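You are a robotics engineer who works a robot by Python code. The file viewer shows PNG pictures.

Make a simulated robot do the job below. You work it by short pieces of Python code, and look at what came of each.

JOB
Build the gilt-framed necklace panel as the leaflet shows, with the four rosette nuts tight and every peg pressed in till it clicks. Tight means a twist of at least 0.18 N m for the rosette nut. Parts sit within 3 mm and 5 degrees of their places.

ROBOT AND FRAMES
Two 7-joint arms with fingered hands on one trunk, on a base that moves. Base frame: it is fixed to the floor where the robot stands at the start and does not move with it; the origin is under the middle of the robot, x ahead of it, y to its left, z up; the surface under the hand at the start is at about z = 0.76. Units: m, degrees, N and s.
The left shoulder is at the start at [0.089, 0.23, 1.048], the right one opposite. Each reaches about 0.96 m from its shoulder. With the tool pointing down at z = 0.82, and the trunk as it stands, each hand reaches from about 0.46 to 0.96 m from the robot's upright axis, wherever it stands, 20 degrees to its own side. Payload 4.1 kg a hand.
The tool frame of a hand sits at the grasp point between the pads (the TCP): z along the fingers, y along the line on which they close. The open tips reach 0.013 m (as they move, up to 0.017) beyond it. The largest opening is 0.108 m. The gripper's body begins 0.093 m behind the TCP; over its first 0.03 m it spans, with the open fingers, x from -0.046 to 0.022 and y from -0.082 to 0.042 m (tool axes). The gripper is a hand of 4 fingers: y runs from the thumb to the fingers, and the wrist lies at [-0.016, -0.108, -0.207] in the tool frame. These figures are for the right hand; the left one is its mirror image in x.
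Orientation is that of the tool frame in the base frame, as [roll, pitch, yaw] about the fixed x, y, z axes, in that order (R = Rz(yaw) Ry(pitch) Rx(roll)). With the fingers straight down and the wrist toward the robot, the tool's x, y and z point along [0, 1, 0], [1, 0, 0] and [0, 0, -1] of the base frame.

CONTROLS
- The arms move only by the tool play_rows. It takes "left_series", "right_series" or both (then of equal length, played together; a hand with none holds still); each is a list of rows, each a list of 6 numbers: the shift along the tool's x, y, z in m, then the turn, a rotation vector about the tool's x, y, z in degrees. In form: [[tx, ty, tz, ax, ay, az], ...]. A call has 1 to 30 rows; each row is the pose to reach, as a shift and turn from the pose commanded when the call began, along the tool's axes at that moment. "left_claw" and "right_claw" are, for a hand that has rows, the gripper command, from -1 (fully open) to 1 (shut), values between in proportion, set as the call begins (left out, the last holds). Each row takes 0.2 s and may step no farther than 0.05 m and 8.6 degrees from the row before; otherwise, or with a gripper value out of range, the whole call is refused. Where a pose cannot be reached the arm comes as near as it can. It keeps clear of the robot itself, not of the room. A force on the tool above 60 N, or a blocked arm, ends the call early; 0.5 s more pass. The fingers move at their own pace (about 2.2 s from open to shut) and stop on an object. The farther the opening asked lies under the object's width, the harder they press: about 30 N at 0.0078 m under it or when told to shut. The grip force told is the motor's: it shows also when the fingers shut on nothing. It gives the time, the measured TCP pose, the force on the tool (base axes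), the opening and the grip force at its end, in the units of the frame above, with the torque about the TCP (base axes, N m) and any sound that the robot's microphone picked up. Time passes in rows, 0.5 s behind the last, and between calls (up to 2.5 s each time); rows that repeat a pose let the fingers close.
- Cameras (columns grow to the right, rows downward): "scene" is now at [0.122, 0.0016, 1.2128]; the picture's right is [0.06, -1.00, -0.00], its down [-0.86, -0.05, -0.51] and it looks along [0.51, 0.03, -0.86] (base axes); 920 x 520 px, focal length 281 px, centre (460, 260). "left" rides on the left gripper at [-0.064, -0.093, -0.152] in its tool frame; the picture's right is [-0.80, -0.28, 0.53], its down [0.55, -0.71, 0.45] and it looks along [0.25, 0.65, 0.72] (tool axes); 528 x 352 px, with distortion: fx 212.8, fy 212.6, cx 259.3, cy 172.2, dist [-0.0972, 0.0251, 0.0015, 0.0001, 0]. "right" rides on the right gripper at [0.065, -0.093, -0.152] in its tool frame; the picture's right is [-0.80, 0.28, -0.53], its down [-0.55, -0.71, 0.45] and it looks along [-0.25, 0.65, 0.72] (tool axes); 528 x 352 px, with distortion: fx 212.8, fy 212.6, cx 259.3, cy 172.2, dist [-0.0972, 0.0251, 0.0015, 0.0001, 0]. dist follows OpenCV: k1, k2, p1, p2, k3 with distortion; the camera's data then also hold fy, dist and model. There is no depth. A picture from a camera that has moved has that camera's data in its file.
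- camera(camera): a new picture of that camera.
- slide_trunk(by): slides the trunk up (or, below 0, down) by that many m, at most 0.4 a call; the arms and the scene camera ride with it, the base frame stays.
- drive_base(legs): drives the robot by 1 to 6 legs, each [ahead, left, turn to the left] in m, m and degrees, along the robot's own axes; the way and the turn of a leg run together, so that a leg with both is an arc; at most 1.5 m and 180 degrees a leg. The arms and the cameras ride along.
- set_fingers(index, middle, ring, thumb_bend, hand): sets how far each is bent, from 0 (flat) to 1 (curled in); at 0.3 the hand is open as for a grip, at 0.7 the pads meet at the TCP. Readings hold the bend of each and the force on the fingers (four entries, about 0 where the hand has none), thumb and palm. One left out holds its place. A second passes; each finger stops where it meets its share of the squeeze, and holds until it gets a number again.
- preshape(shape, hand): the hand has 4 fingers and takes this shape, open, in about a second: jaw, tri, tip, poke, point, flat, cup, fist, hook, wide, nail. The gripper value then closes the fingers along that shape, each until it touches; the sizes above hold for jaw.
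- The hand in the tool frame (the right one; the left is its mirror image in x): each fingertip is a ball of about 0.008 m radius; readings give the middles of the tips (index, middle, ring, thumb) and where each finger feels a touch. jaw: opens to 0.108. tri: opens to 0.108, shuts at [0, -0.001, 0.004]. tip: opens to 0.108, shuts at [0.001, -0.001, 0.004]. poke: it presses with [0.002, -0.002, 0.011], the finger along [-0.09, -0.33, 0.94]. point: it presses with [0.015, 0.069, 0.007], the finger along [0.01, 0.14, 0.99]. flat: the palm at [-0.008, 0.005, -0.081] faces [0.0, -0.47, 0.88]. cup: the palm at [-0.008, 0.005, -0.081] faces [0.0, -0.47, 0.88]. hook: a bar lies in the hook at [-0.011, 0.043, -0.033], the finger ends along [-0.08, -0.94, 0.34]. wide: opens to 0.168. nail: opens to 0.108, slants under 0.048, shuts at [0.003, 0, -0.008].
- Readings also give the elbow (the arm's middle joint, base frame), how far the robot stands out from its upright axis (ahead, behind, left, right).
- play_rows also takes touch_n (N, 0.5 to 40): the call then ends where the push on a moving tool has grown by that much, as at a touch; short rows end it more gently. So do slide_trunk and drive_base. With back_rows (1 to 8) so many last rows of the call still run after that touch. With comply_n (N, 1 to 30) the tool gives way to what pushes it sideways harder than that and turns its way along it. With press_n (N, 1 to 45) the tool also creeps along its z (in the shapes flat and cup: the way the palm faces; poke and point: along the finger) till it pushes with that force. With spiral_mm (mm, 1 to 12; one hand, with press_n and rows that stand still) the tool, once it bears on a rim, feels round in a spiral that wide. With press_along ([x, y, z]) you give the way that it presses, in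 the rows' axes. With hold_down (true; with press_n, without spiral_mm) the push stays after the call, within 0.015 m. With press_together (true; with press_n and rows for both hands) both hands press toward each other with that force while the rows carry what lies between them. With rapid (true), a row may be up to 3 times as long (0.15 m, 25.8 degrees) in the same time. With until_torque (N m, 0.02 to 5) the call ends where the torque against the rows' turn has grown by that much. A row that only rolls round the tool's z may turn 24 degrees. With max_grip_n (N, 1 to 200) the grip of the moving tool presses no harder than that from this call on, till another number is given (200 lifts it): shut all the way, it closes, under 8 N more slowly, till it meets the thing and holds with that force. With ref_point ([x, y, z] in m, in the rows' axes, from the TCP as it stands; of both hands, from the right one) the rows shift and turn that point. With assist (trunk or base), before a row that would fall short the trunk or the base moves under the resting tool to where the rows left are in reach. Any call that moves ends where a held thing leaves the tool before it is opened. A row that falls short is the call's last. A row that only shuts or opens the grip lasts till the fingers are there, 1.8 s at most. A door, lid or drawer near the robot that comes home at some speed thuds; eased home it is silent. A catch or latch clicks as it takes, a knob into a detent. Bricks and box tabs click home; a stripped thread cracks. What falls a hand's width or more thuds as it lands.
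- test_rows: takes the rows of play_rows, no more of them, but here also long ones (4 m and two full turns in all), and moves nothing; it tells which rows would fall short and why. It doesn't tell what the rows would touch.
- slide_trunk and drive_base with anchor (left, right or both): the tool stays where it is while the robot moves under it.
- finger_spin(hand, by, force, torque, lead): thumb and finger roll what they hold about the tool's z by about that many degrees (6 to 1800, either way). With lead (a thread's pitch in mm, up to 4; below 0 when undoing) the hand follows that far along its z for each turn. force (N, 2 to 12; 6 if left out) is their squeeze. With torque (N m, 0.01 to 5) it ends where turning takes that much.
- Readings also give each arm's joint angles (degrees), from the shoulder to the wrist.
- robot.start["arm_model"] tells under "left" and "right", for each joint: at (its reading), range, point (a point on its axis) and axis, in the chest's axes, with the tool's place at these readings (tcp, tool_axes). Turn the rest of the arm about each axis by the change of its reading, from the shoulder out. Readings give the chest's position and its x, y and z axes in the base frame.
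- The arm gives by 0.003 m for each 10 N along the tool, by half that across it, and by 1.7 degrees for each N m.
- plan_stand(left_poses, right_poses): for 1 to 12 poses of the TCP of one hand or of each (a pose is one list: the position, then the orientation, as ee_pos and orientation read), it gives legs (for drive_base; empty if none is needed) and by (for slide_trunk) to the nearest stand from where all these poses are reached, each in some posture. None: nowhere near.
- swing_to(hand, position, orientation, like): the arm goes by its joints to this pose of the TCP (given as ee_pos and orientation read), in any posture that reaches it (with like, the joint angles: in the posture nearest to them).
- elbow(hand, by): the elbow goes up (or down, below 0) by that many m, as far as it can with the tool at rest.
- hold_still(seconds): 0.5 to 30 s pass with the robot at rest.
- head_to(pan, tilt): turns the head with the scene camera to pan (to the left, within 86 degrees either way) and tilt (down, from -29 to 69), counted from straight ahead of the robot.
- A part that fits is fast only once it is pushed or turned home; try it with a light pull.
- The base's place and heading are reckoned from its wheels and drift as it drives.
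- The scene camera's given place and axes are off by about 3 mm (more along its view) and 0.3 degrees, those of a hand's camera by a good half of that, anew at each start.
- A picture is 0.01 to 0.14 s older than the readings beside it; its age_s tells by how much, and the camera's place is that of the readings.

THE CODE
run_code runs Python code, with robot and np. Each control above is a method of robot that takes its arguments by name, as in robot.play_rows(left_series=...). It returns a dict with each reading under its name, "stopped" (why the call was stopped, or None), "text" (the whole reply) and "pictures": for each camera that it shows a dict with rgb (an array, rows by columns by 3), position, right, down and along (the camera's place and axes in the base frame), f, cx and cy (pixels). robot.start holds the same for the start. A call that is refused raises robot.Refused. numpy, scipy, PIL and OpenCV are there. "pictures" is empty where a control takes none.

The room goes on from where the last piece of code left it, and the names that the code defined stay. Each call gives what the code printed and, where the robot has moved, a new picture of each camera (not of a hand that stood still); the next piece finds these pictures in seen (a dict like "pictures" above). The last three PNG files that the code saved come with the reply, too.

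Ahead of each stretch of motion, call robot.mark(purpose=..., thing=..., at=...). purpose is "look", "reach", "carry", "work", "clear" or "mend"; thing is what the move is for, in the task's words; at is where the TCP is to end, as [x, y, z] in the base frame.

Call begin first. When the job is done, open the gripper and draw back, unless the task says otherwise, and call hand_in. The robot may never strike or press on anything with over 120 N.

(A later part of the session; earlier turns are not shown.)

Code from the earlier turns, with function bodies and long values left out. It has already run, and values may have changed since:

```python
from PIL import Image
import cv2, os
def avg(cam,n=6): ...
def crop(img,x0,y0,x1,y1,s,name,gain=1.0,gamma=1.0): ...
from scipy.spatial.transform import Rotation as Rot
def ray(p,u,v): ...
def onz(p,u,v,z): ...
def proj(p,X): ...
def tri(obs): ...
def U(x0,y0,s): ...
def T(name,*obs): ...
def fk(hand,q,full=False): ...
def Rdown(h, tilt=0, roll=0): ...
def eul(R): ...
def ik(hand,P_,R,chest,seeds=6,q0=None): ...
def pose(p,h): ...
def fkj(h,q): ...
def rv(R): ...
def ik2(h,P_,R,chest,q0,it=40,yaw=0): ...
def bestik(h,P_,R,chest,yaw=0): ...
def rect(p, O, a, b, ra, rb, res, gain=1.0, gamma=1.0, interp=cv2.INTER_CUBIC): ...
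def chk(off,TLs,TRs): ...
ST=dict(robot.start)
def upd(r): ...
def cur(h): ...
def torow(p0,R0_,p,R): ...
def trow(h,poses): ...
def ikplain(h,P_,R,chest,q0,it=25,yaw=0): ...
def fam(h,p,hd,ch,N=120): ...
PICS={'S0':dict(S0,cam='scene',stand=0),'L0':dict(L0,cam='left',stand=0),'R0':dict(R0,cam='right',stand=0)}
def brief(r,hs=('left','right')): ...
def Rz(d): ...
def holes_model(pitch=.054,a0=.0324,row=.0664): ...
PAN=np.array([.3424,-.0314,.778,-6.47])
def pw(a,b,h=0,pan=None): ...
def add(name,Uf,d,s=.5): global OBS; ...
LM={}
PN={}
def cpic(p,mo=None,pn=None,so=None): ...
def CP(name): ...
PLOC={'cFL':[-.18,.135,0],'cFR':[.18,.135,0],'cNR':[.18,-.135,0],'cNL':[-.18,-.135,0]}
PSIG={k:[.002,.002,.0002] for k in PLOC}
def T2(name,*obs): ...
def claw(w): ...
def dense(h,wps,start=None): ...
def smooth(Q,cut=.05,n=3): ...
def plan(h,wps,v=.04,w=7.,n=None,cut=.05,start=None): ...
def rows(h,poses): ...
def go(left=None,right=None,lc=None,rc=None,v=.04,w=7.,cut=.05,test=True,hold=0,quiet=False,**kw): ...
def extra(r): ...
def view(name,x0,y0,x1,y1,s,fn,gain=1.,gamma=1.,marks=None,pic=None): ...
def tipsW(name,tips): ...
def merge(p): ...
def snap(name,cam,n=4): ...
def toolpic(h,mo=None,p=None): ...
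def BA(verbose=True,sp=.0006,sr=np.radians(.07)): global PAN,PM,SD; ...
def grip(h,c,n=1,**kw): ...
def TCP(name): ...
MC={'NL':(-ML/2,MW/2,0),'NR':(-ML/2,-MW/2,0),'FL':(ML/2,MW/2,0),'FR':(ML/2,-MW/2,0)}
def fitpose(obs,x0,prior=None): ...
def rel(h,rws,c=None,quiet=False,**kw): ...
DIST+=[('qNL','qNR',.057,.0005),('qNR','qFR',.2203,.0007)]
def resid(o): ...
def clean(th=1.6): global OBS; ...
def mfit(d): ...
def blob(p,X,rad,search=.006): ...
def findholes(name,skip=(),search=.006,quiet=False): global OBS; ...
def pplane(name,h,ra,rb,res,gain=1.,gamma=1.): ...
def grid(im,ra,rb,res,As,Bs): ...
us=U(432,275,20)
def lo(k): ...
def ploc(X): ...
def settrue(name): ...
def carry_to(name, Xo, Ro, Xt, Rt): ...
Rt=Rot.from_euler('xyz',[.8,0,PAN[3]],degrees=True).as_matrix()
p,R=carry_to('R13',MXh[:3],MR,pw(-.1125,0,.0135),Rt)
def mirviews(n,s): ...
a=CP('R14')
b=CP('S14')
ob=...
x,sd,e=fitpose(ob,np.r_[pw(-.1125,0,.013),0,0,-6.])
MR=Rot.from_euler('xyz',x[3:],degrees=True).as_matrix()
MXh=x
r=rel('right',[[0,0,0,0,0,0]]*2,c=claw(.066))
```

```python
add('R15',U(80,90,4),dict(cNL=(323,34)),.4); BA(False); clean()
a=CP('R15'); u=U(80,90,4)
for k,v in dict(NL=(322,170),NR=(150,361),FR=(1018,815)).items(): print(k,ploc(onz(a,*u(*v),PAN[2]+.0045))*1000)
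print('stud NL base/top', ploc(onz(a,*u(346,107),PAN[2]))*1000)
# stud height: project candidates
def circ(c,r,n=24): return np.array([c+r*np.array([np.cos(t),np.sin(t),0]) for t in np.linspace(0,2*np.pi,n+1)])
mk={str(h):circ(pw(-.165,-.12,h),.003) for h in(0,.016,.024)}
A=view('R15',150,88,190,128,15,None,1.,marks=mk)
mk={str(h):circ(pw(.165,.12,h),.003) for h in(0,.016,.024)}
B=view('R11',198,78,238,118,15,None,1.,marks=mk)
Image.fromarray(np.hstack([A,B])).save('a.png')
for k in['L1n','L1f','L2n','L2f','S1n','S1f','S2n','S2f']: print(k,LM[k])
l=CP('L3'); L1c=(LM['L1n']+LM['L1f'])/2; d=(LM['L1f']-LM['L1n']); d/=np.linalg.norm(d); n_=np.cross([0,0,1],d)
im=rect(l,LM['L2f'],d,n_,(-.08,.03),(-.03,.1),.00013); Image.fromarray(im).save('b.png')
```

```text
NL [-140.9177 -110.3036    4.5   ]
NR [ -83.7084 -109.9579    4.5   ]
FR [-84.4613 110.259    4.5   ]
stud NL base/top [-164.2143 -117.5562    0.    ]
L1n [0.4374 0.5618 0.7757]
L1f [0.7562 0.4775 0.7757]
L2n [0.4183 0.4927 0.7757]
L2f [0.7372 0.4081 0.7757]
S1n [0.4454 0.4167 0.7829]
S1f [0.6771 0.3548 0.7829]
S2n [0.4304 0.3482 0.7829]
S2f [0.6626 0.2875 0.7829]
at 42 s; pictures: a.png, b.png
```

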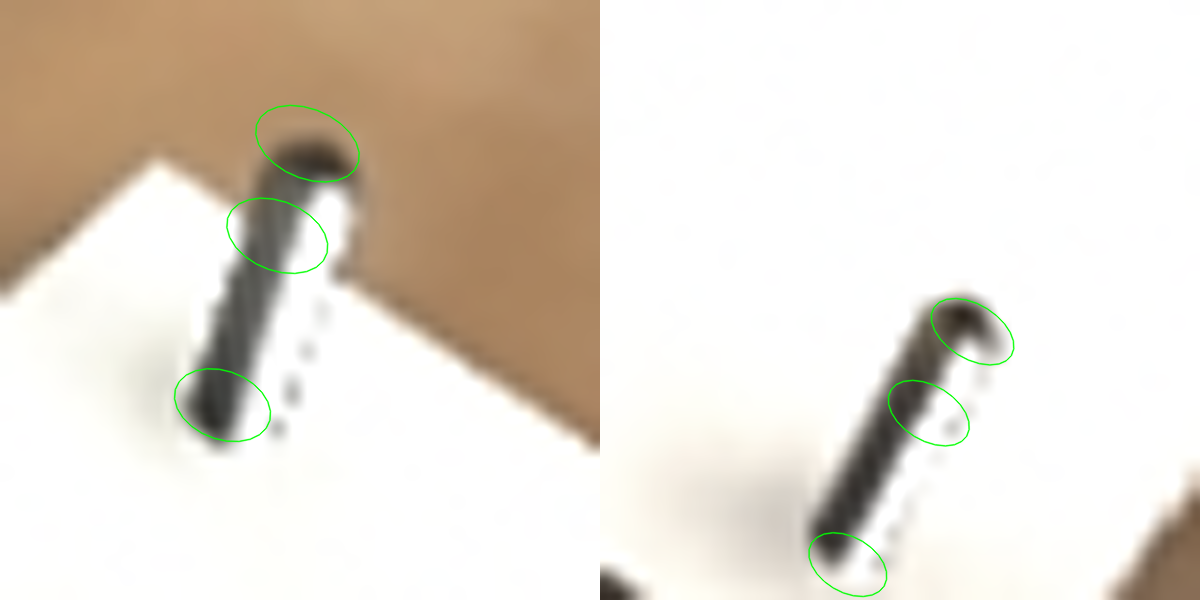

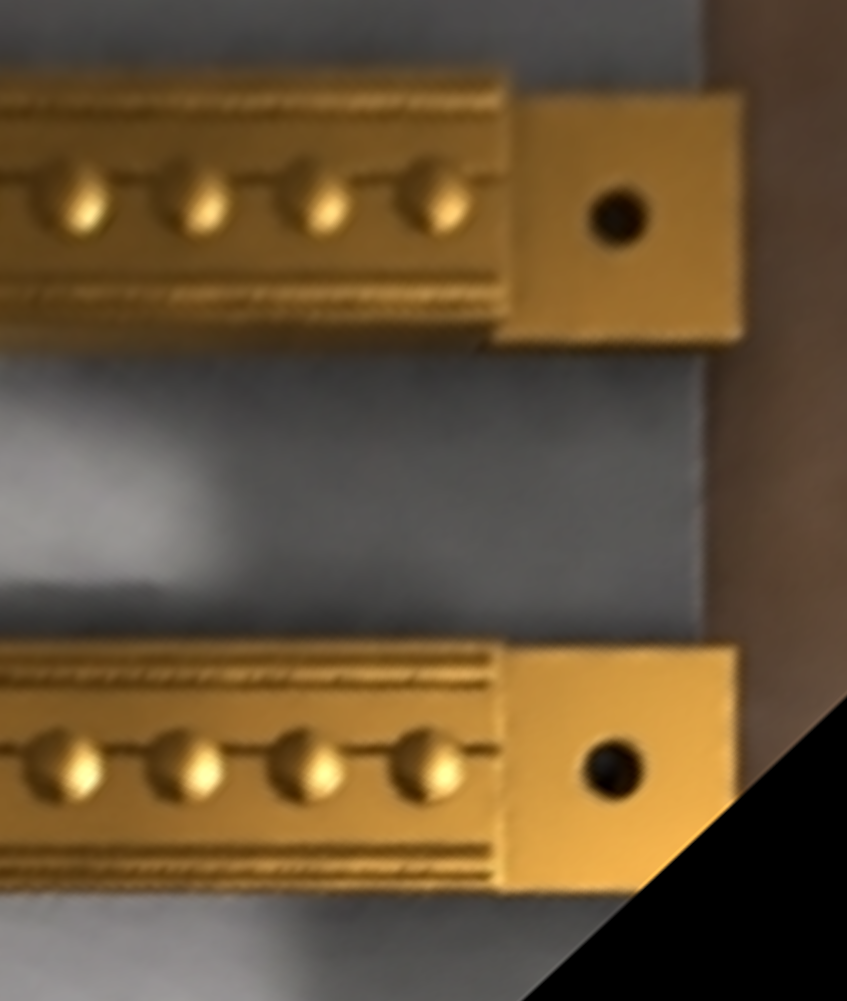

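```python
robot.mark(purpose='clear',thing='mirror strip',at=[.36,-.335,.86])
r=go(right=[([.355,.086,.85],83),([.36,-.15,.87],84),([.36,-.335,.86],85)],rc=claw(.05),v=.045)
L1c=(LM['L1n']+LM['L1f'])/2; d=LM['L1f']-LM['L1n']; L1h=np.degrees(np.arctan2(d[1],d[0]))
Rg=Rdown(L1h+90); g=L1c-Rg@[.004,0,0]; g[2]=L1c[2]+.0068
settrue('L3')
robot.mark(purpose='reach',thing='long frame bar (near side)',at=g.tolist())
r=go(left=[(g,Rg)],v=.025)
print(r['left_fingertips'],r['left_finger forces'])
snap('L16','left'); snap('R16','right'); snap('S16','scene'); findholes('R16'); findholes('S16')
view('L16',330,90,528,290,6,'a.png',marks=LM); view('L16',110,220,330,352,6,'b.png',1.3,marks=LM)
```

```text
t=45.9 stopped=None
 right: p=[0.3591, -0.3335, 0.8595] o=[179.8, -0.2, 174.8] F=[0.5, 0.2, 0.6] T=[0.02, 0.0, -0.02] w=0.0499 g=0.0 q=[5.5, 63.3, 5.7, 120.8, 101.6, -89.7, -50.1]
  >> right joints allow a turn about the tool's z of: [120.0, -160.0]
t=47.4 stopped=None
 left: p=[0.6001, 0.5181, 0.7824] o=[-179.8, -0.1, 165.3] F=[0.6, -0.1, 0.3] T=[-0.02, 0.0, 0.01] w=0.0574 g=0.2 q=[72.1, 60.0, -87.7, 69.1, -120.1, 77.5, -71.3]
  >> left joints allow a turn about the tool's z of: [70.0, -70.0]
[[-0.0087, 0.0369, 0.0039], [0.0104, 0.0359, 0.0044], [0.0268, 0.0374, -0.0013], [0.0036, -0.0377, 0.0032]] [0.0, 0.0, 0.0, 0.0, 0.0, 0.0]
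R16 ['h2', 'h3', 'n4', 'm1', 'm2', 'm3']
S16 ['h1', 'n1', 'h2', 'n2', 'h3', 'n3', 'h4', 'n4', 'm1', 'm2', 'm3']
at 47 s; pictures: scene, right, left, a.png, b.png
```

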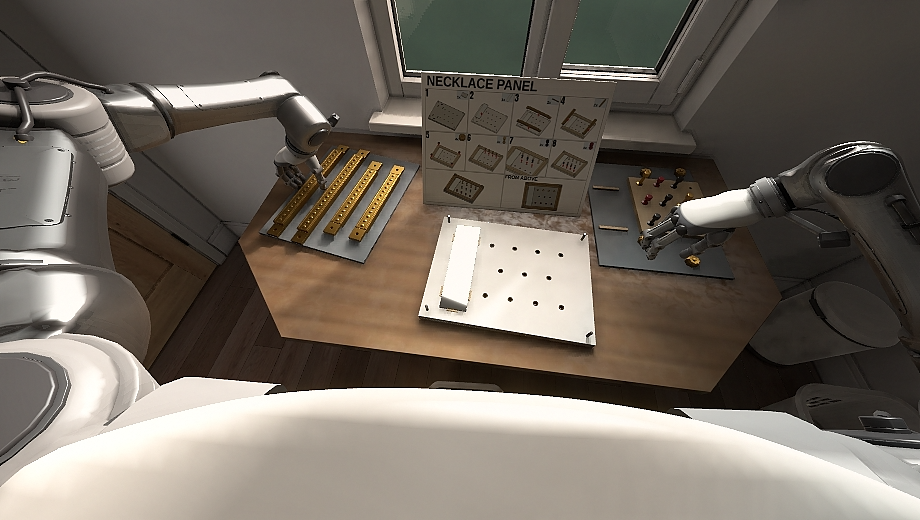

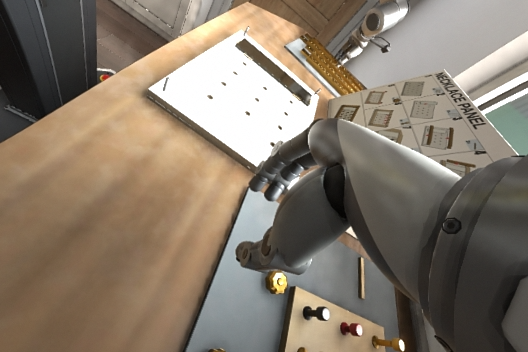

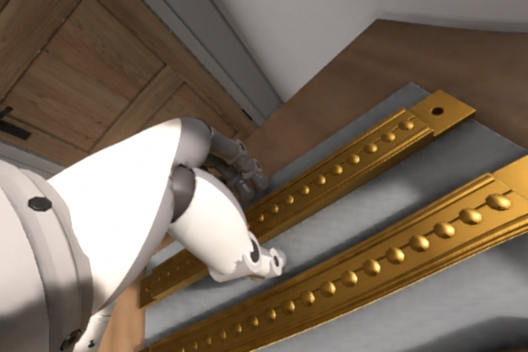

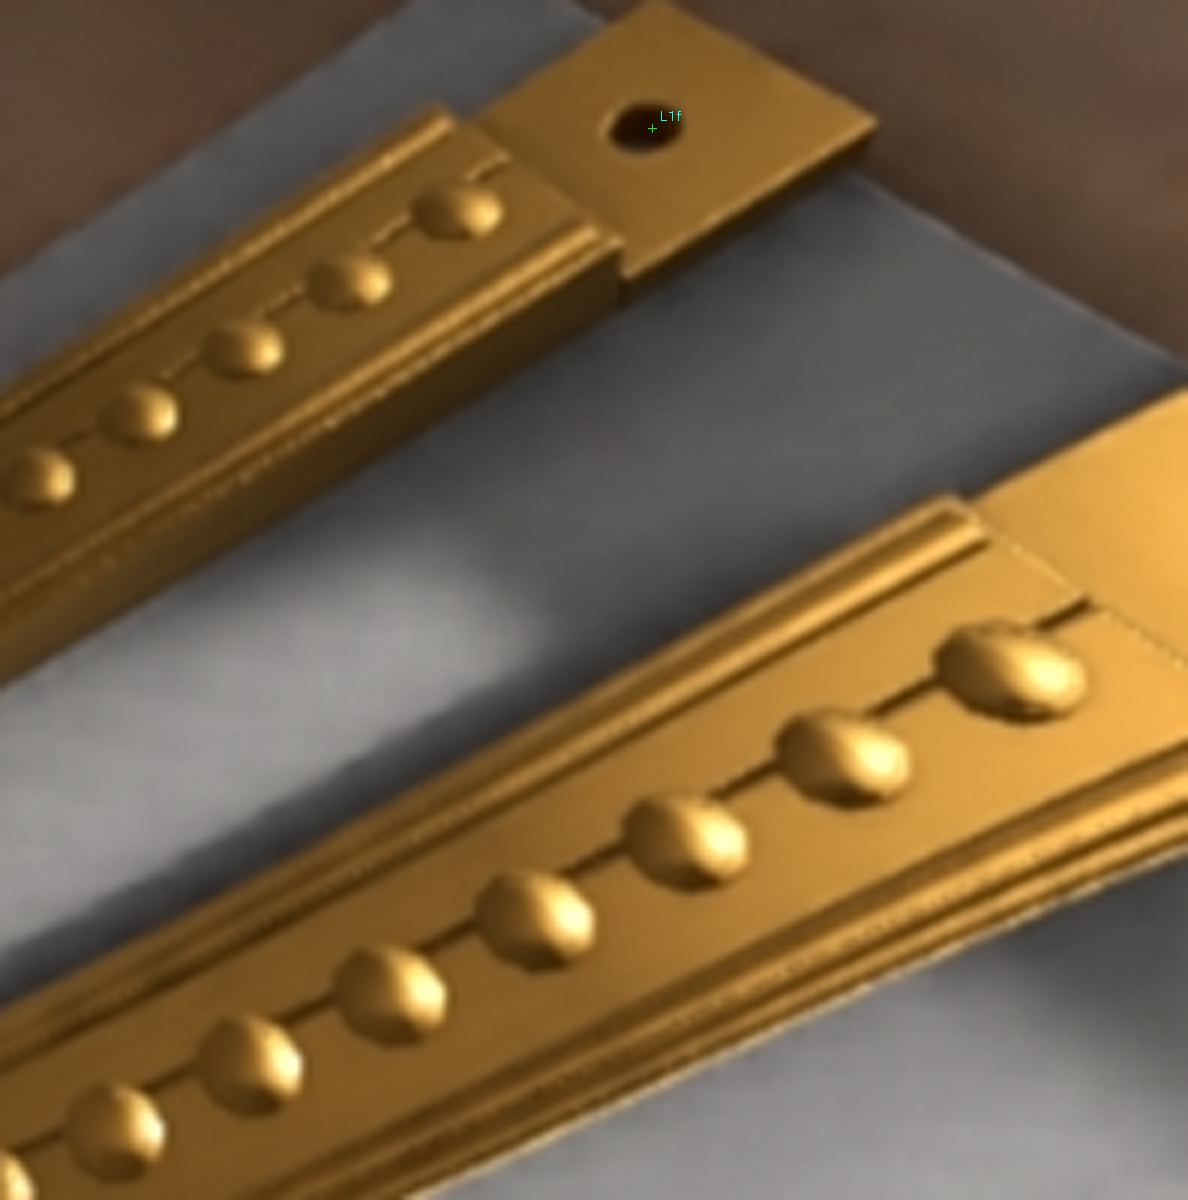

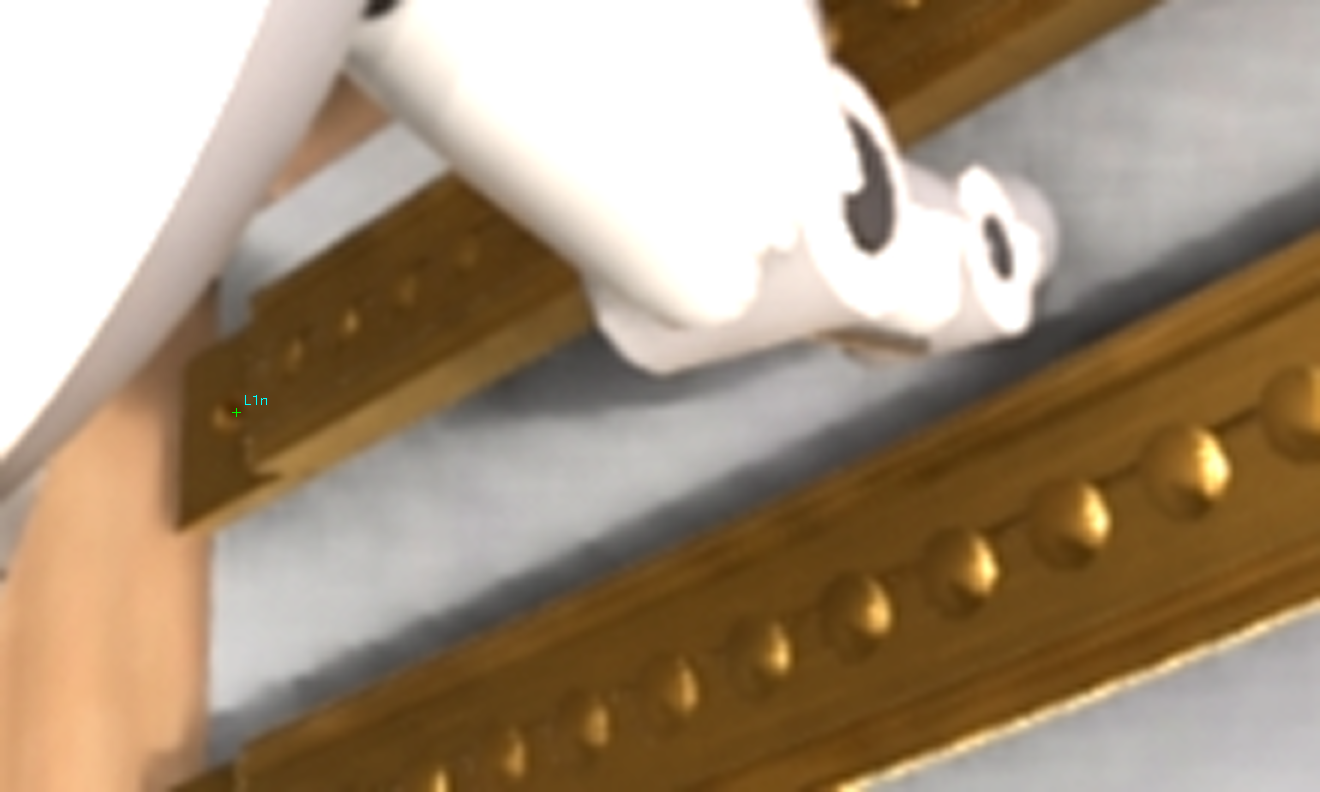

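```python
add('L16',U(330,90,6),dict(L1f=(645,127)),.25); add('L16',U(110,220,6),dict(L1n=(229,414)),.5); BA(False); clean()
P_,R_=TCP('L16'); print([R_.T@(LM[k]-P_) for k in('L1n','L1f')])
r=rel('left',[[0]*6]*2,c=1.0,max_grip_n=26)
hd=PAN[3]; Rn=Rdown(hd); tg=pw(0,-.12,0)-Rn@[.004,0,0]
robot.mark(purpose='carry',thing='long frame bar (near side)',at=[tg[0],tg[1],.796])
p0=cur('left')[0]
r=go(left=[([p0[0],p0[1],.84],75.2),([.40,.37,.85],50),([.27,.15,.845],10),([tg[0],tg[1],.84],hd),([tg[0],tg[1],.826],hd)],v=.036,w=6,cut=.04)
if r:
    print(r['left_fingertips'],r['left_finger forces'])
    snap('L17','left'); snap('R17','right'); snap('S17','scene'); [findholes(n) for n in('L17','R17','S17')]
```

```text
[array([0.169 , 0.0007, 0.0063]), array([-0.1608, -0.0001,  0.0056])]
t=49.7 stopped=None
 left: p=[0.6, 0.5179, 0.7825] o=[-179.8, -0.1, 165.3] F=[0.7, 0.3, -0.3] T=[0.0, -0.04, 0.01] w=0.0245 g=26.0 q=[72.1, 60.0, -87.6, 69.2, -120.1, 77.5, -71.3]
  >> left joints allow a turn about the tool's z of: [70.0, -70.0]
  tips [[-0.0085, 0.0196, 0.0034], [0.0095, 0.0192, 0.0037], [0.0276, 0.0193, 0.0005], [0.0008, -0.0229, 0.0027]] [13.3, 6.3, 3.6, 0.0, 23.3, 0.0]
t=54.6 stopped=None
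 left: p=[0.2204, -0.0163, 0.8237] o=[-180.0, -0.3, 83.2] F=[-0.5, -0.3, -1.5] T=[0.02, -0.02, 0.0] w=0.024 g=26.1 q=[98.2, 4.5, -95.7, 127.1, -126.9, 96.6, -40.4]
  >> left joints allow a turn about the tool's z of: [150.0, -310.0]
[[-0.0085, 0.0196, 0.0034], [0.0099, 0.0189, 0.0041], [0.0276, 0.0193, 0.0005], [0.0008, -0.0229, 0.0027]] [13.2, 6.9, 3.4, 0.0, 23.8, 0.0]
L17 ['h2', 'h3', 'n3', 'h4', 'n4', 'm2', 'm3']
R17 ['h3', 'm3']
S17 ['h1', 'n1', 'm1']
at 55 s; pictures: scene, left
```

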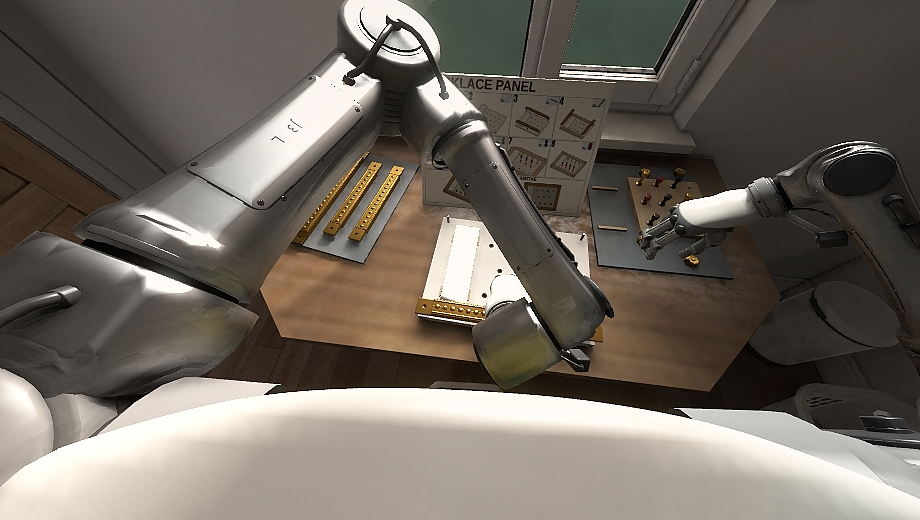

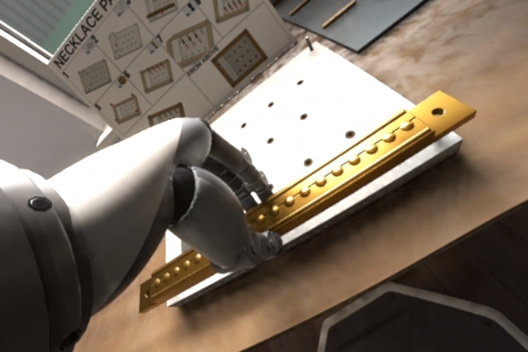

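```python
add('L17',U(0,0,1),{},.4)
BA(); clean()
P_,R_=TCP('L17')
def barpts(Lh=.165,t=.0072):
    B={'hf':(Lh,0,0),'hn':(-Lh,0,0)}
    for e,s in(('f',1),('n',-1)):
        for w,q in(('i',1),('o',-1)):
            B[e+w]=(s*(Lh+.016),q*.016,0); B[e+w+'b']=(s*(Lh+.016),q*.016,-t)
    return B
BL=barpts()
x0=np.r_[P_+R_@[.004,-.0015,.006],0,0,PAN[3]-90]
def W3(x,X): return x[:3]+np.array(X)@Rot.from_euler('xyz',x[3:],degrees=True).as_matrix().T
def barmarks(x,B=None,Lh=.165):
    m={}
    for s in(1,-1):
        m['c%d'%s]=W3(x,circ(np.array([s*Lh,0,0]),.0039))
        m['l%d'%s]=W3(x,[(s*(Lh-.016),.016,0),(s*(Lh+.016),.016,0),(s*(Lh+.016),-.016,0),(s*(Lh-.016),-.016,0)])
    return m
def studmarks(h=.0225):
    return {f's{a}{b}':circ(pw(a*.165,b*.12,h),.0025) for a in(1,-1) for b in(1,-1)}
mk={**barmarks(x0)}
a=view('L17',405,80,485,165,8,None,1.,marks=None); b=view('L17',125,255,205,340,8,None,1.5,marks=None)
Image.fromarray(np.hstack([a,b])).save('a.png')
a=view('R17',140,50,200,110,11,None,1.); b=view('S17',405,280,465,340,11,None,1.)
Image.fromarray(np.hstack([a,b])).save('b.png')
view('R17',120,10,340,190,6,'c.png',marks={**mk,**studmarks()})
```

```text
rms 0.47 PAN [ 0.3425 -0.0265  0.7806 -6.7014] [0.0004 0.0008 0.0007 0.0462] PM [54.0438 32.6413 65.9856]
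scene [-2.5 -0.6 -1.7] [ 0.08 -0.3   0.28] [-0.31 -0.3 ] sd [0.9 1.  0.9]
left [-0.9 -1.7  0.3] [-0.01  0.06 -0.13] [-0.23 -0.54] sd [0.5 0.5 0.8]
right [-0.8 -0.7 -3.1] [-0.03  0.13  0.  ] [-0.29 -0.65] sd [0.4 0.5 0.7]
at 55 s; pictures: a.png, b.png, c.png
```

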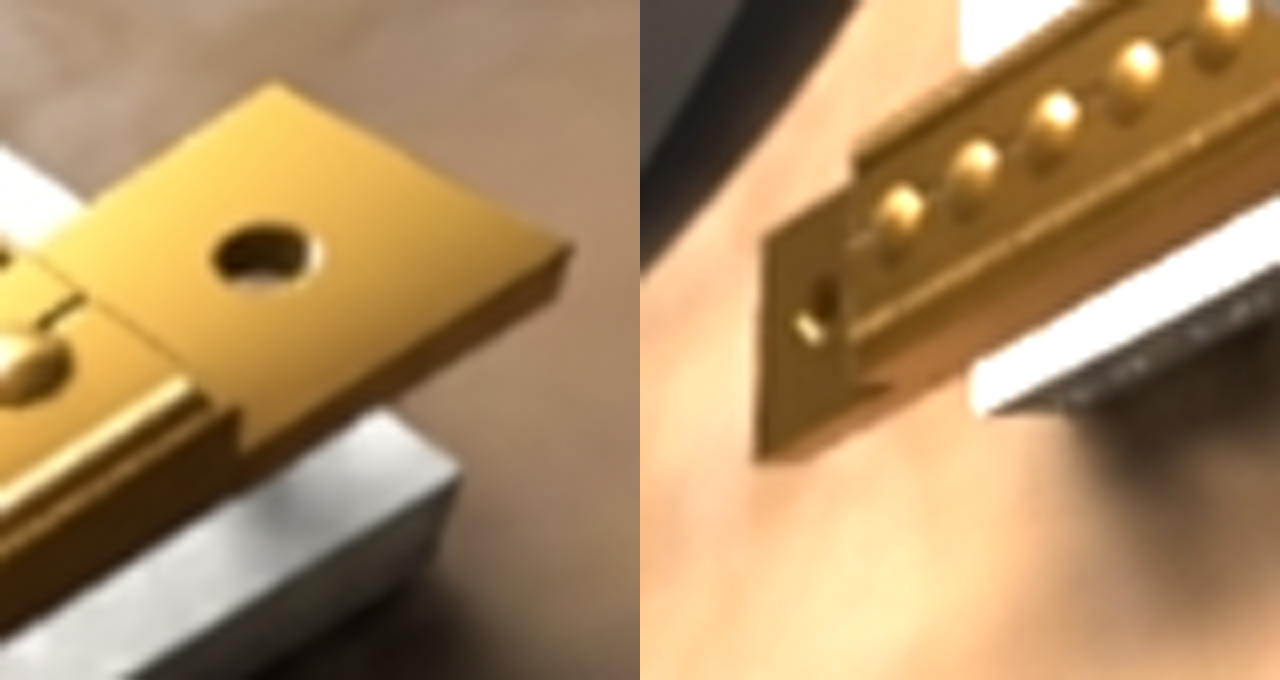

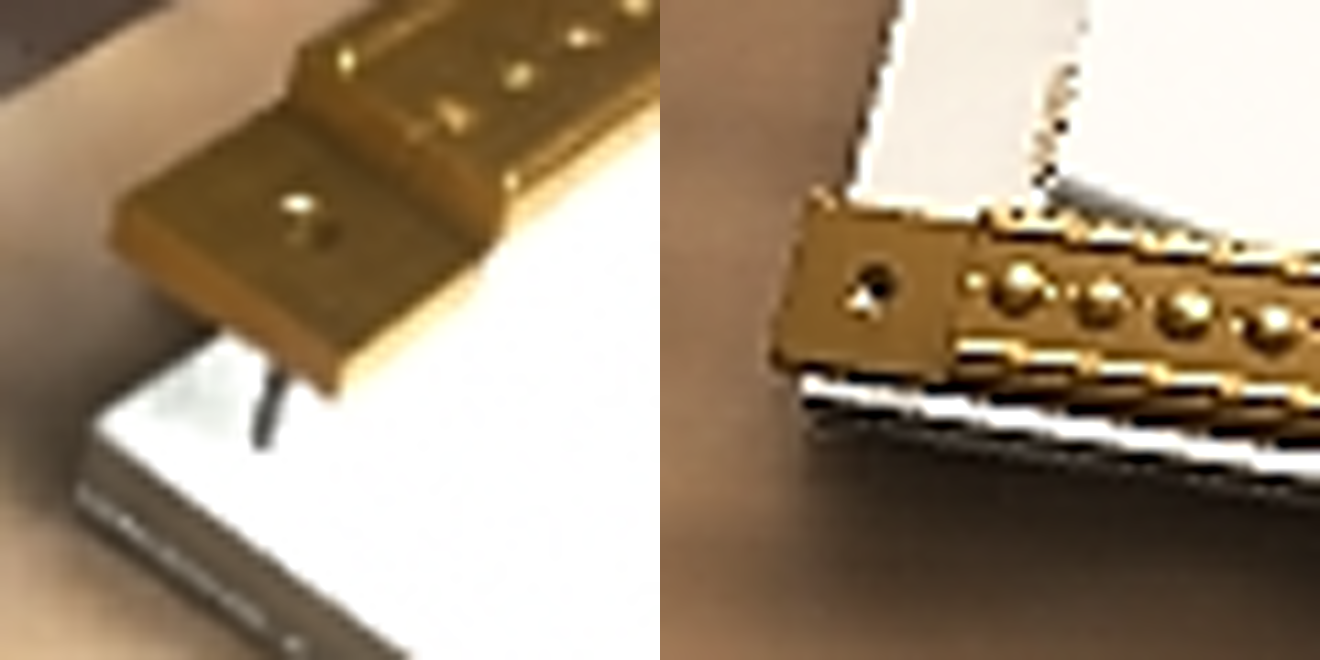

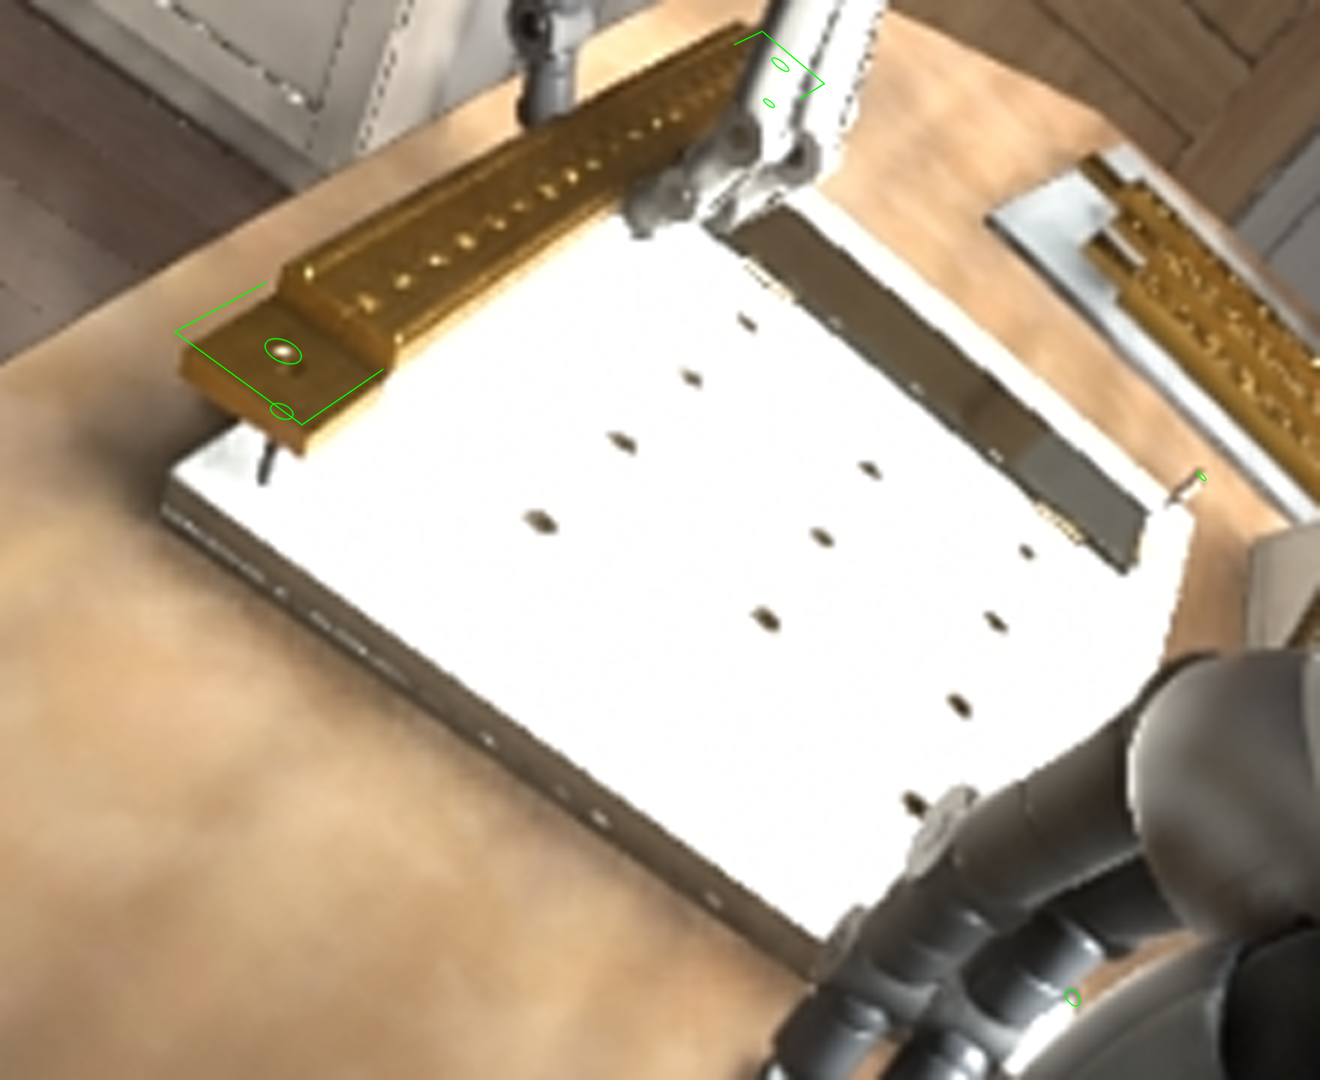

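```python
def blob(p,X,rad,search=.006):
    uv=proj(p,X); H,Wd=p['rgb'].shape[:2]
    if (X-p['position'])@p['along']<0.03: return None
    ring=proj(p,X+rad*np.array([[np.cos(t),np.sin(t),0] for t in np.linspace(0,2*np.pi,24,endpoint=False)]))
    area=cv2.contourArea(ring.astype(np.float32)); rp=np.abs(ring-uv).max(); sp=search*p['f']/np.linalg.norm(X-p['position'])
    w=int(rp*1.6+sp+3); u0,v0=int(round(uv[0])),int(round(uv[1]))
    if not(rp+2<uv[0]<Wd-rp-2 and rp+2<uv[1]<H-rp-2): return None
    x0,y0=max(0,u0-w),max(0,v0-w)
    g=p['rgb'][y0:v0+w+1,x0:u0+w+1].astype(float).mean(2)
    bg=np.percentile(g,60); sat=bg>245; m=(g<bg*(0.85 if sat else .72)).astype(np.uint8)
    n,lab,stt,cen=cv2.connectedComponentsWithStats(m); best=None
    for i in range(1,n):
        d=np.linalg.norm(cen[i]+[x0,y0]-uv); a=stt[i,4]; x,y,ww,hh=stt[i,:4]
        if x==0 or y==0 or x+ww==g.shape[1] or y+hh==g.shape[0]: continue
        if d<sp+1 and .55*area<a<1.5*area+4 and(best is None or d<best[0]): best=(d,i)
    if best is None: return None
    mk=(lab==best[1]).astype(np.uint8); cs,_=cv2.findContours(mk,0,1); cv2.drawContours(mk,cs,-1,1,-1)
    core=cv2.erode(mk,np.ones((3,3),np.uint8)); mk=cv2.dilate(mk,np.ones((3,3),np.uint8))
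    wgt=np.maximum(np.clip((bg*(.96 if sat else .92)-g)/(bg*.36),0,1)*mk,core)
    yy,xx=np.mgrid[:g.shape[0],:g.shape[1]]
    return np.array([(wgt*xx).sum()/wgt.sum()+x0,(wgt*yy).sum()/wgt.sum()+y0])
for n in list(PICS):
    if n in PN: findholes(n,quiet=n not in('R17','L17'),search=.004)
DIST[:4]=[('L1n','L1f',.328,.0007),('L2n','L2f',.328,.0007),('S1n','S1f',.238,.0007),('S2n','S2f',.238,.0007)]
for k in PSIG: PSIG[k]=[.0005,.0005,.0002]
uA=U(405,80,8); uB=U(125-80,255,8); uR=U(140,50,11); uS=U(405-60,280,11)
add('L17',uA,dict(cNR=(460,467)),.3); add('L17',uB,dict(cNL=(980,414)),.5); add('R17',uR,dict(cNR=(97,424)),.4); add('S17',uS,dict(cNL=(801,394)),.4)
BA(False); clean(); BA(); print(PLOC)
BL=barpts(.164)
l,rr,s=CP('L17'),CP('R17'),CP('S17')
ob=[(l,BL['hf'],uA(267,256),.25),(l,BL['fi'],uA(275,78),.3),(l,BL['fo'],uA(574,244),.3),(l,BL['no'],uB(757,462),.4),(l,BL['ni'],uB(763,240),.4),(l,BL['hn'],uB(817,312),.5),
    (rr,BL['fo'],uR(116,205),.4),(rr,BL['fi'],uR(338,357),.4),(rr,BL['hf'],uR(310,221),.5),(s,BL['hn'],uS(870,286),.3),(s,BL['ni'],uS(812,192),.5)]
x,sd,e=fitpose(ob,x0); print(x,sd,e.round(1))
for k in('hf','hn'): print(k,ploc(W3(x,BL[k]))*1000)
BX=x; P_,R_=TCP('L17'); print('in tool',R_.T@(x[:3]-P_),[R_.T@(W3(x,BL[k])-P_) for k in('hf','hn')])
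```

```text
L17 ['h2', 'h3', 'n3', 'h4', 'n4', 'm2', 'm3']
R17 ['n1', 'h2', 'h3', 'n3', 'n4', 'm1', 'm2', 'm3']
rms 0.48 PAN [ 0.3427 -0.0261  0.7804 -6.7232] [0.0004 0.0005 0.0007 0.0443] PM [54.0549 32.886  66.0264]
scene [-2.5 -0.4 -1.6] [ 0.09 -0.29  0.32] [-0.23 -0.19] sd [0.9 1.  0.8]
left [-0.8 -1.6  0.5] [-0.02  0.05 -0.12] [-0.18 -0.53] sd [0.5 0.5 0.8]
right [-0.9 -0.7 -3. ] [-0.02  0.14  0.02] [-0.3  -0.69] sd [0.4 0.4 0.7]
{'cFL': array([-0.1798,  0.1349, -0.    ]), 'cFR': array([ 0.1801,  0.1348, -0.0001]), 'cNR': array([ 0.1797, -0.1346, -0.    ]), 'cNL': array([-0.1801, -0.1345,  0.    ])}
[  0.2195  -0.0132   0.8177   1.1951   0.6054 -95.8659] [0.0001 0.0002 0.0002 0.6251 0.073  0.0512] [-1.8  0.1  0.1 -0.4  1.6  0.8 -0.8  2.1 -1.2 -1.7  2.2 -1.4 -0.9 -1.6  2.1  0.8 -0.1  1.   1.9  0.8 -0.3  0.4]
hf [ 165.6347 -121.3607   35.4923]
hn [-162.3102 -126.2678   38.9578]
in tool [ 0.0031 -0.0018  0.0064] [array([-0.1609,  0.0007,  0.0074]), array([ 0.1671, -0.0043,  0.0053])]
at 55 s; pictures: none, as the robot has not moved
```

```python
def E2R(x): return Rot.from_euler('xyz',x[3:],degrees=True).as_matrix()
Rt=Rot.from_euler('xyz',[.4,0,PAN[3]-90],degrees=True).as_matrix()
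p,R=carry_to('L17',BX[:3],E2R(BX),pw(0,-.119,.0325),Rt); print(p,eul(R))
INH=(R_.T@(BX[:3]-P_),R_.T@E2R(BX))
r=go(left=[(p,R)],v=.004,w=1,hold=1)
snap('L18','left'); snap('R18','right'); snap('S18','scene'); [findholes(n) for n in('L18','R18','S18')]
a=view('L18',405,80,485,165,8,None,1.,marks=None); b=view('L18',125,255,205,340,8,None,1.5,marks=None)
Image.fromarray(np.hstack([a,b])).save('a.png')
a=view('R18',140,50,200,110,11,None,1.); b=view('S18',405,280,465,340,11,None,1.)
Image.fromarray(np.hstack([a,b])).save('b.png')
```

```text
[ 0.226  -0.0154  0.8193] [-179.20794426295268, 0.3797518738262898, 82.41764401329281]
t=56.9 stopped=None
 left: p=[0.2276, -0.0147, 0.8182] o=[-179.3, 0.7, 82.4] F=[-0.6, -1.9, -1.4] T=[0.01, -0.01, 0.02] w=0.024 g=25.8 q=[97.6, 6.2, -96.6, 127.3, -128.3, 94.3, -41.5]
  >> left joints allow a turn about the tool's z of: [150.0, -310.0]
L18 ['h2', 'h3', 'n3', 'h4', 'n4', 'm2', 'm3']
R18 ['h1', 'n1', 'h2', 'n2', 'h3', 'n3', 'n4', 'm1', 'm2', 'm3']
S18 ['n1']
at 57 s; pictures: scene, left, a.png, b.png
```

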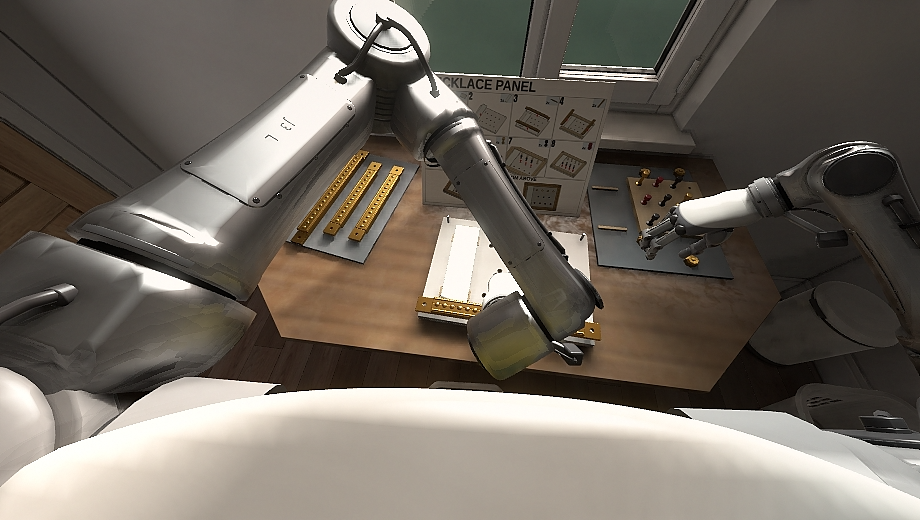

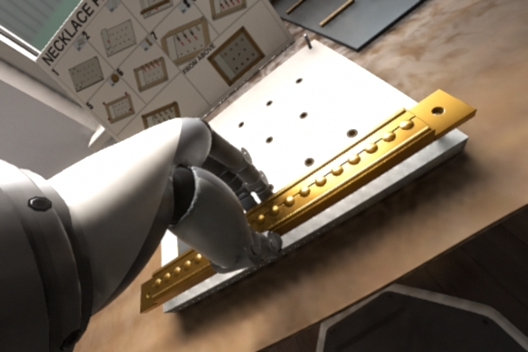

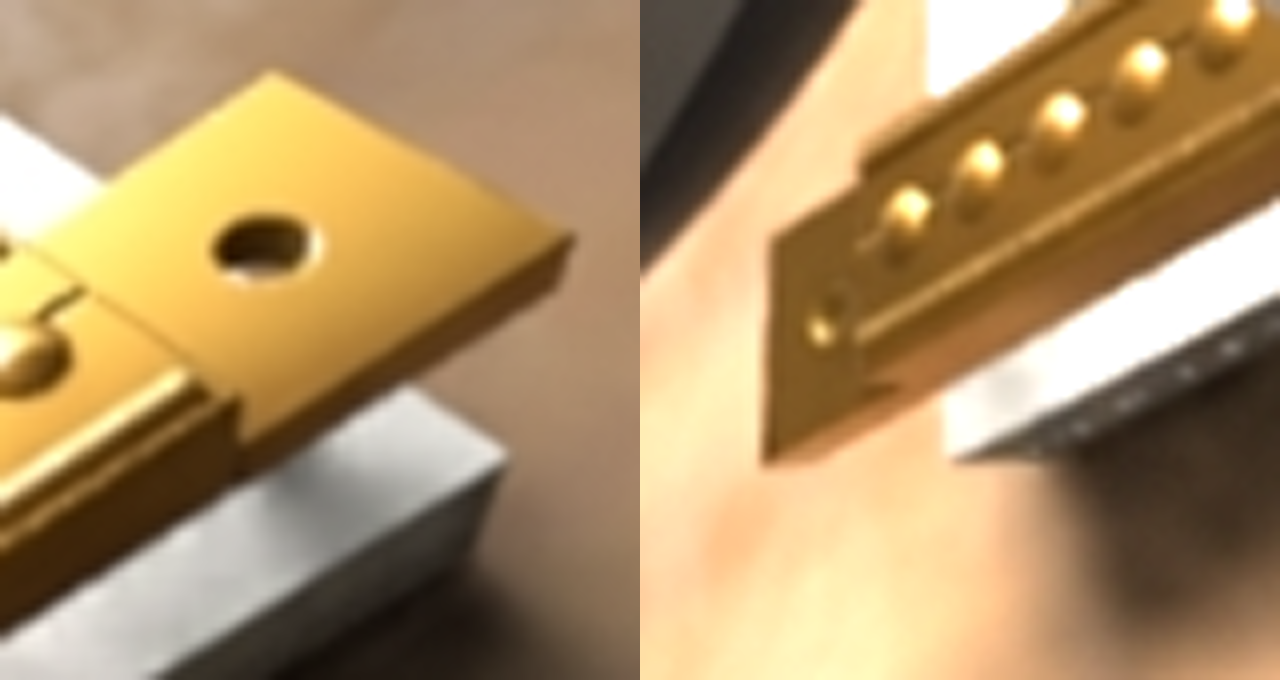

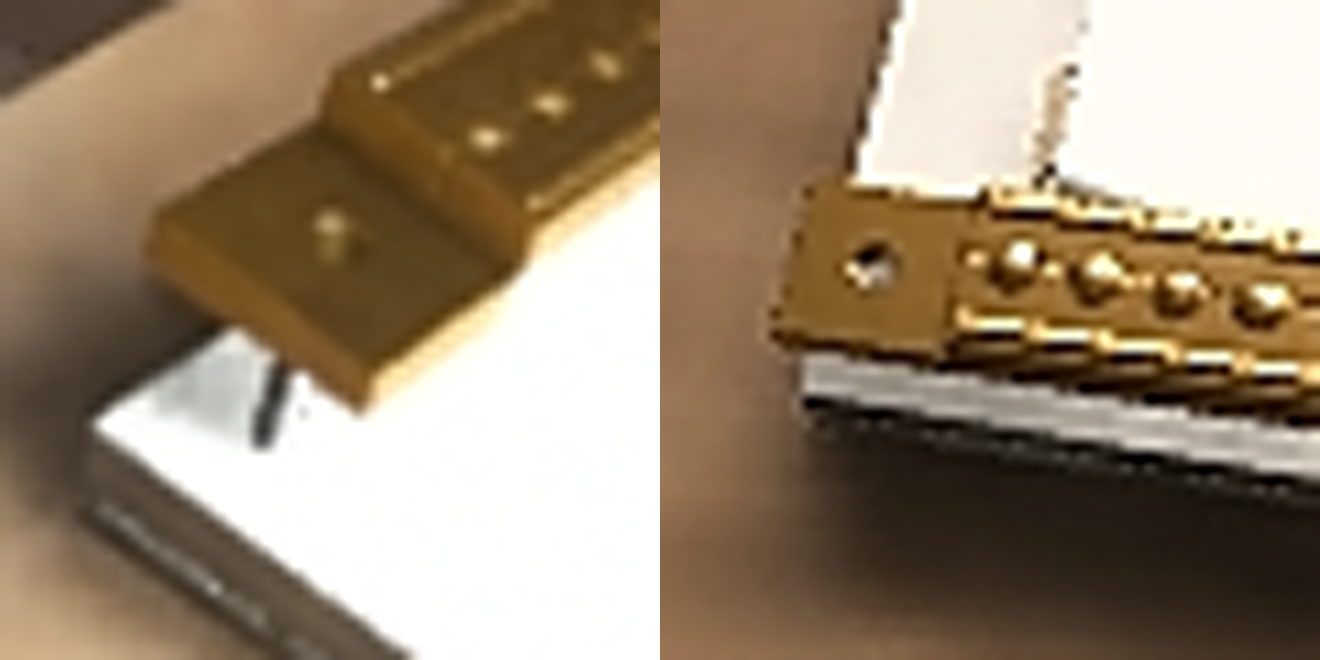

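```python
add('L18',uA,dict(cNR=(508,454)),.3); add('L18',uB,dict(cNL=(947,461)),.4); add('R18',uR,dict(cNR=(91,424)),.4); add('S18',uS,dict(cNL=(801,394)),.4)
BA(False); clean()
l,rr,s=CP('L18'),CP('R18'),CP('S18')
ob=[(l,BL['hf'],uA(266,247),.25),(l,BL['fi'],uA(273,68),.3),(l,BL['fo'],uA(576,234),.3),(l,BL['no'],uB(764,465),.4),(l,BL['ni'],uB(771,240),.4),(l,BL['hn'],uB(828,314),.5),
    (rr,BL['fo'],uR(149,219),.4),(rr,BL['fi'],uR(369,374),.4),(rr,BL['hf'],uR(337,235),.5),(s,BL['hn'],uS(870,264),.3),(s,BL['no'],uS(772,332),.5)]
x,sd,e=fitpose(ob,BX); print(x,sd,e.round(1))
for k in('hf','hn'): print(k,ploc(W3(x,BL[k]))*1000)
BX=x; P_,R_=TCP('L18'); print('in tool',[R_.T@(W3(x,BL[k])-P_) for k in('hf','hn')])
x2,_,_=fitpose(ob[:6],BX); print([ploc(W3(x2,BL[k]))*1000 for k in('hf','hn')])
```

```text
[  0.2254  -0.0111   0.8121   0.3873  -0.723  -96.6345] [0.0001 0.0002 0.0002 0.6235 0.0738 0.0512] [-1.5  0.4  0.7 -0.3  1.7  0.6 -0.1  1.8 -1.  -0.8  1.5 -1.3  0.1 -1.6  2.2  0.8  1.   1.9  1.3  0.1 -0.6  0.1]
hf [ 162.8222 -118.1046   33.7145]
hn [-165.1513 -118.6152   29.5757]
in tool [array([-0.1608,  0.0005,  0.0059]), array([ 0.1671, -0.0047,  0.0064])]
[array([ 163.8307, -117.2594,   32.3112]), array([-164.1579, -118.9077,   30.132 ])]
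at 57 s; pictures: none, as the robot has not moved
```

```python
xm=(x*.6+x2*.4); Rt=Rot.from_euler('xyz',[0,-.1,PAN[3]-90],degrees=True).as_matrix()
p,R=carry_to('L18',xm[:3],E2R(xm),pw(0,-.119,.0318),Rt)
ps=[(p,R),(p,R)]+[(p-[0,0,z],R) for z in(.0015,.003,.0045,.006,.008,.011,.014,.017,.019,.021,.0225,.024,.0255,.027,.0285)]
r=rel('left',rows('left',ps),touch_n=4)
snap('L19','left'); snap('R19','right'); snap('S19','scene'); [findholes(n) for n in('L19','R19','S19')]
def barviews(i):
    a=view('L'+i,405,80,485,165,8,None,1.,marks=None); b=view('L'+i,125,255,205,340,8,None,1.5,marks=None)
    Image.fromarray(np.hstack([a,b])).save('a.png')
    a=view('R'+i,140,50,200,110,11,None,1.); b=view('S'+i,405,280,465,340,11,None,1.)
    Image.fromarray(np.hstack([a,b])).save('b.png')
barviews('19')
```

```text
t=60.9 stopped=stopped in row 17 (left hand): the force on the tool changed by as much as was asked; the commanded pose now lies on the row's line, as far along as the tool got
 left: p=[0.2271, -0.0158, 0.7936] o=[-179.1, -0.1, 82.2] F=[-1.0, 1.3, 0.2] T=[0.02, -0.01, 0.05] w=0.0241 g=26.3 q=[95.7, 4.4, -99.5, 125.3, -130.6, 93.5, -41.3]
  >> left joints allow a turn about the tool's z of: [150.0, -310.0]
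  >> stopped in row 17 (left hand): the force on the tool changed by as much as was asked; the commanded pose now lies on the row's line, as far along as the tool got
  tips [[-0.0085, 0.0196, 0.0034], [0.0099, 0.0189, 0.0041], [0.0276, 0.0193, 0.0005], [0.0015, -0.0229, 0.0017]] [13.9, 7.5, 3.8, 0.0, 25.1, 0.0]
L19 ['h2', 'h3', 'n3', 'h4', 'n4', 'm2', 'm3']
R19 ['h1', 'h2', 'n2', 'h3', 'n3', 'n4', 'm1', 'm2', 'm3']
S19 ['n1']
at 61 s; pictures: scene, left, a.png, b.png
```

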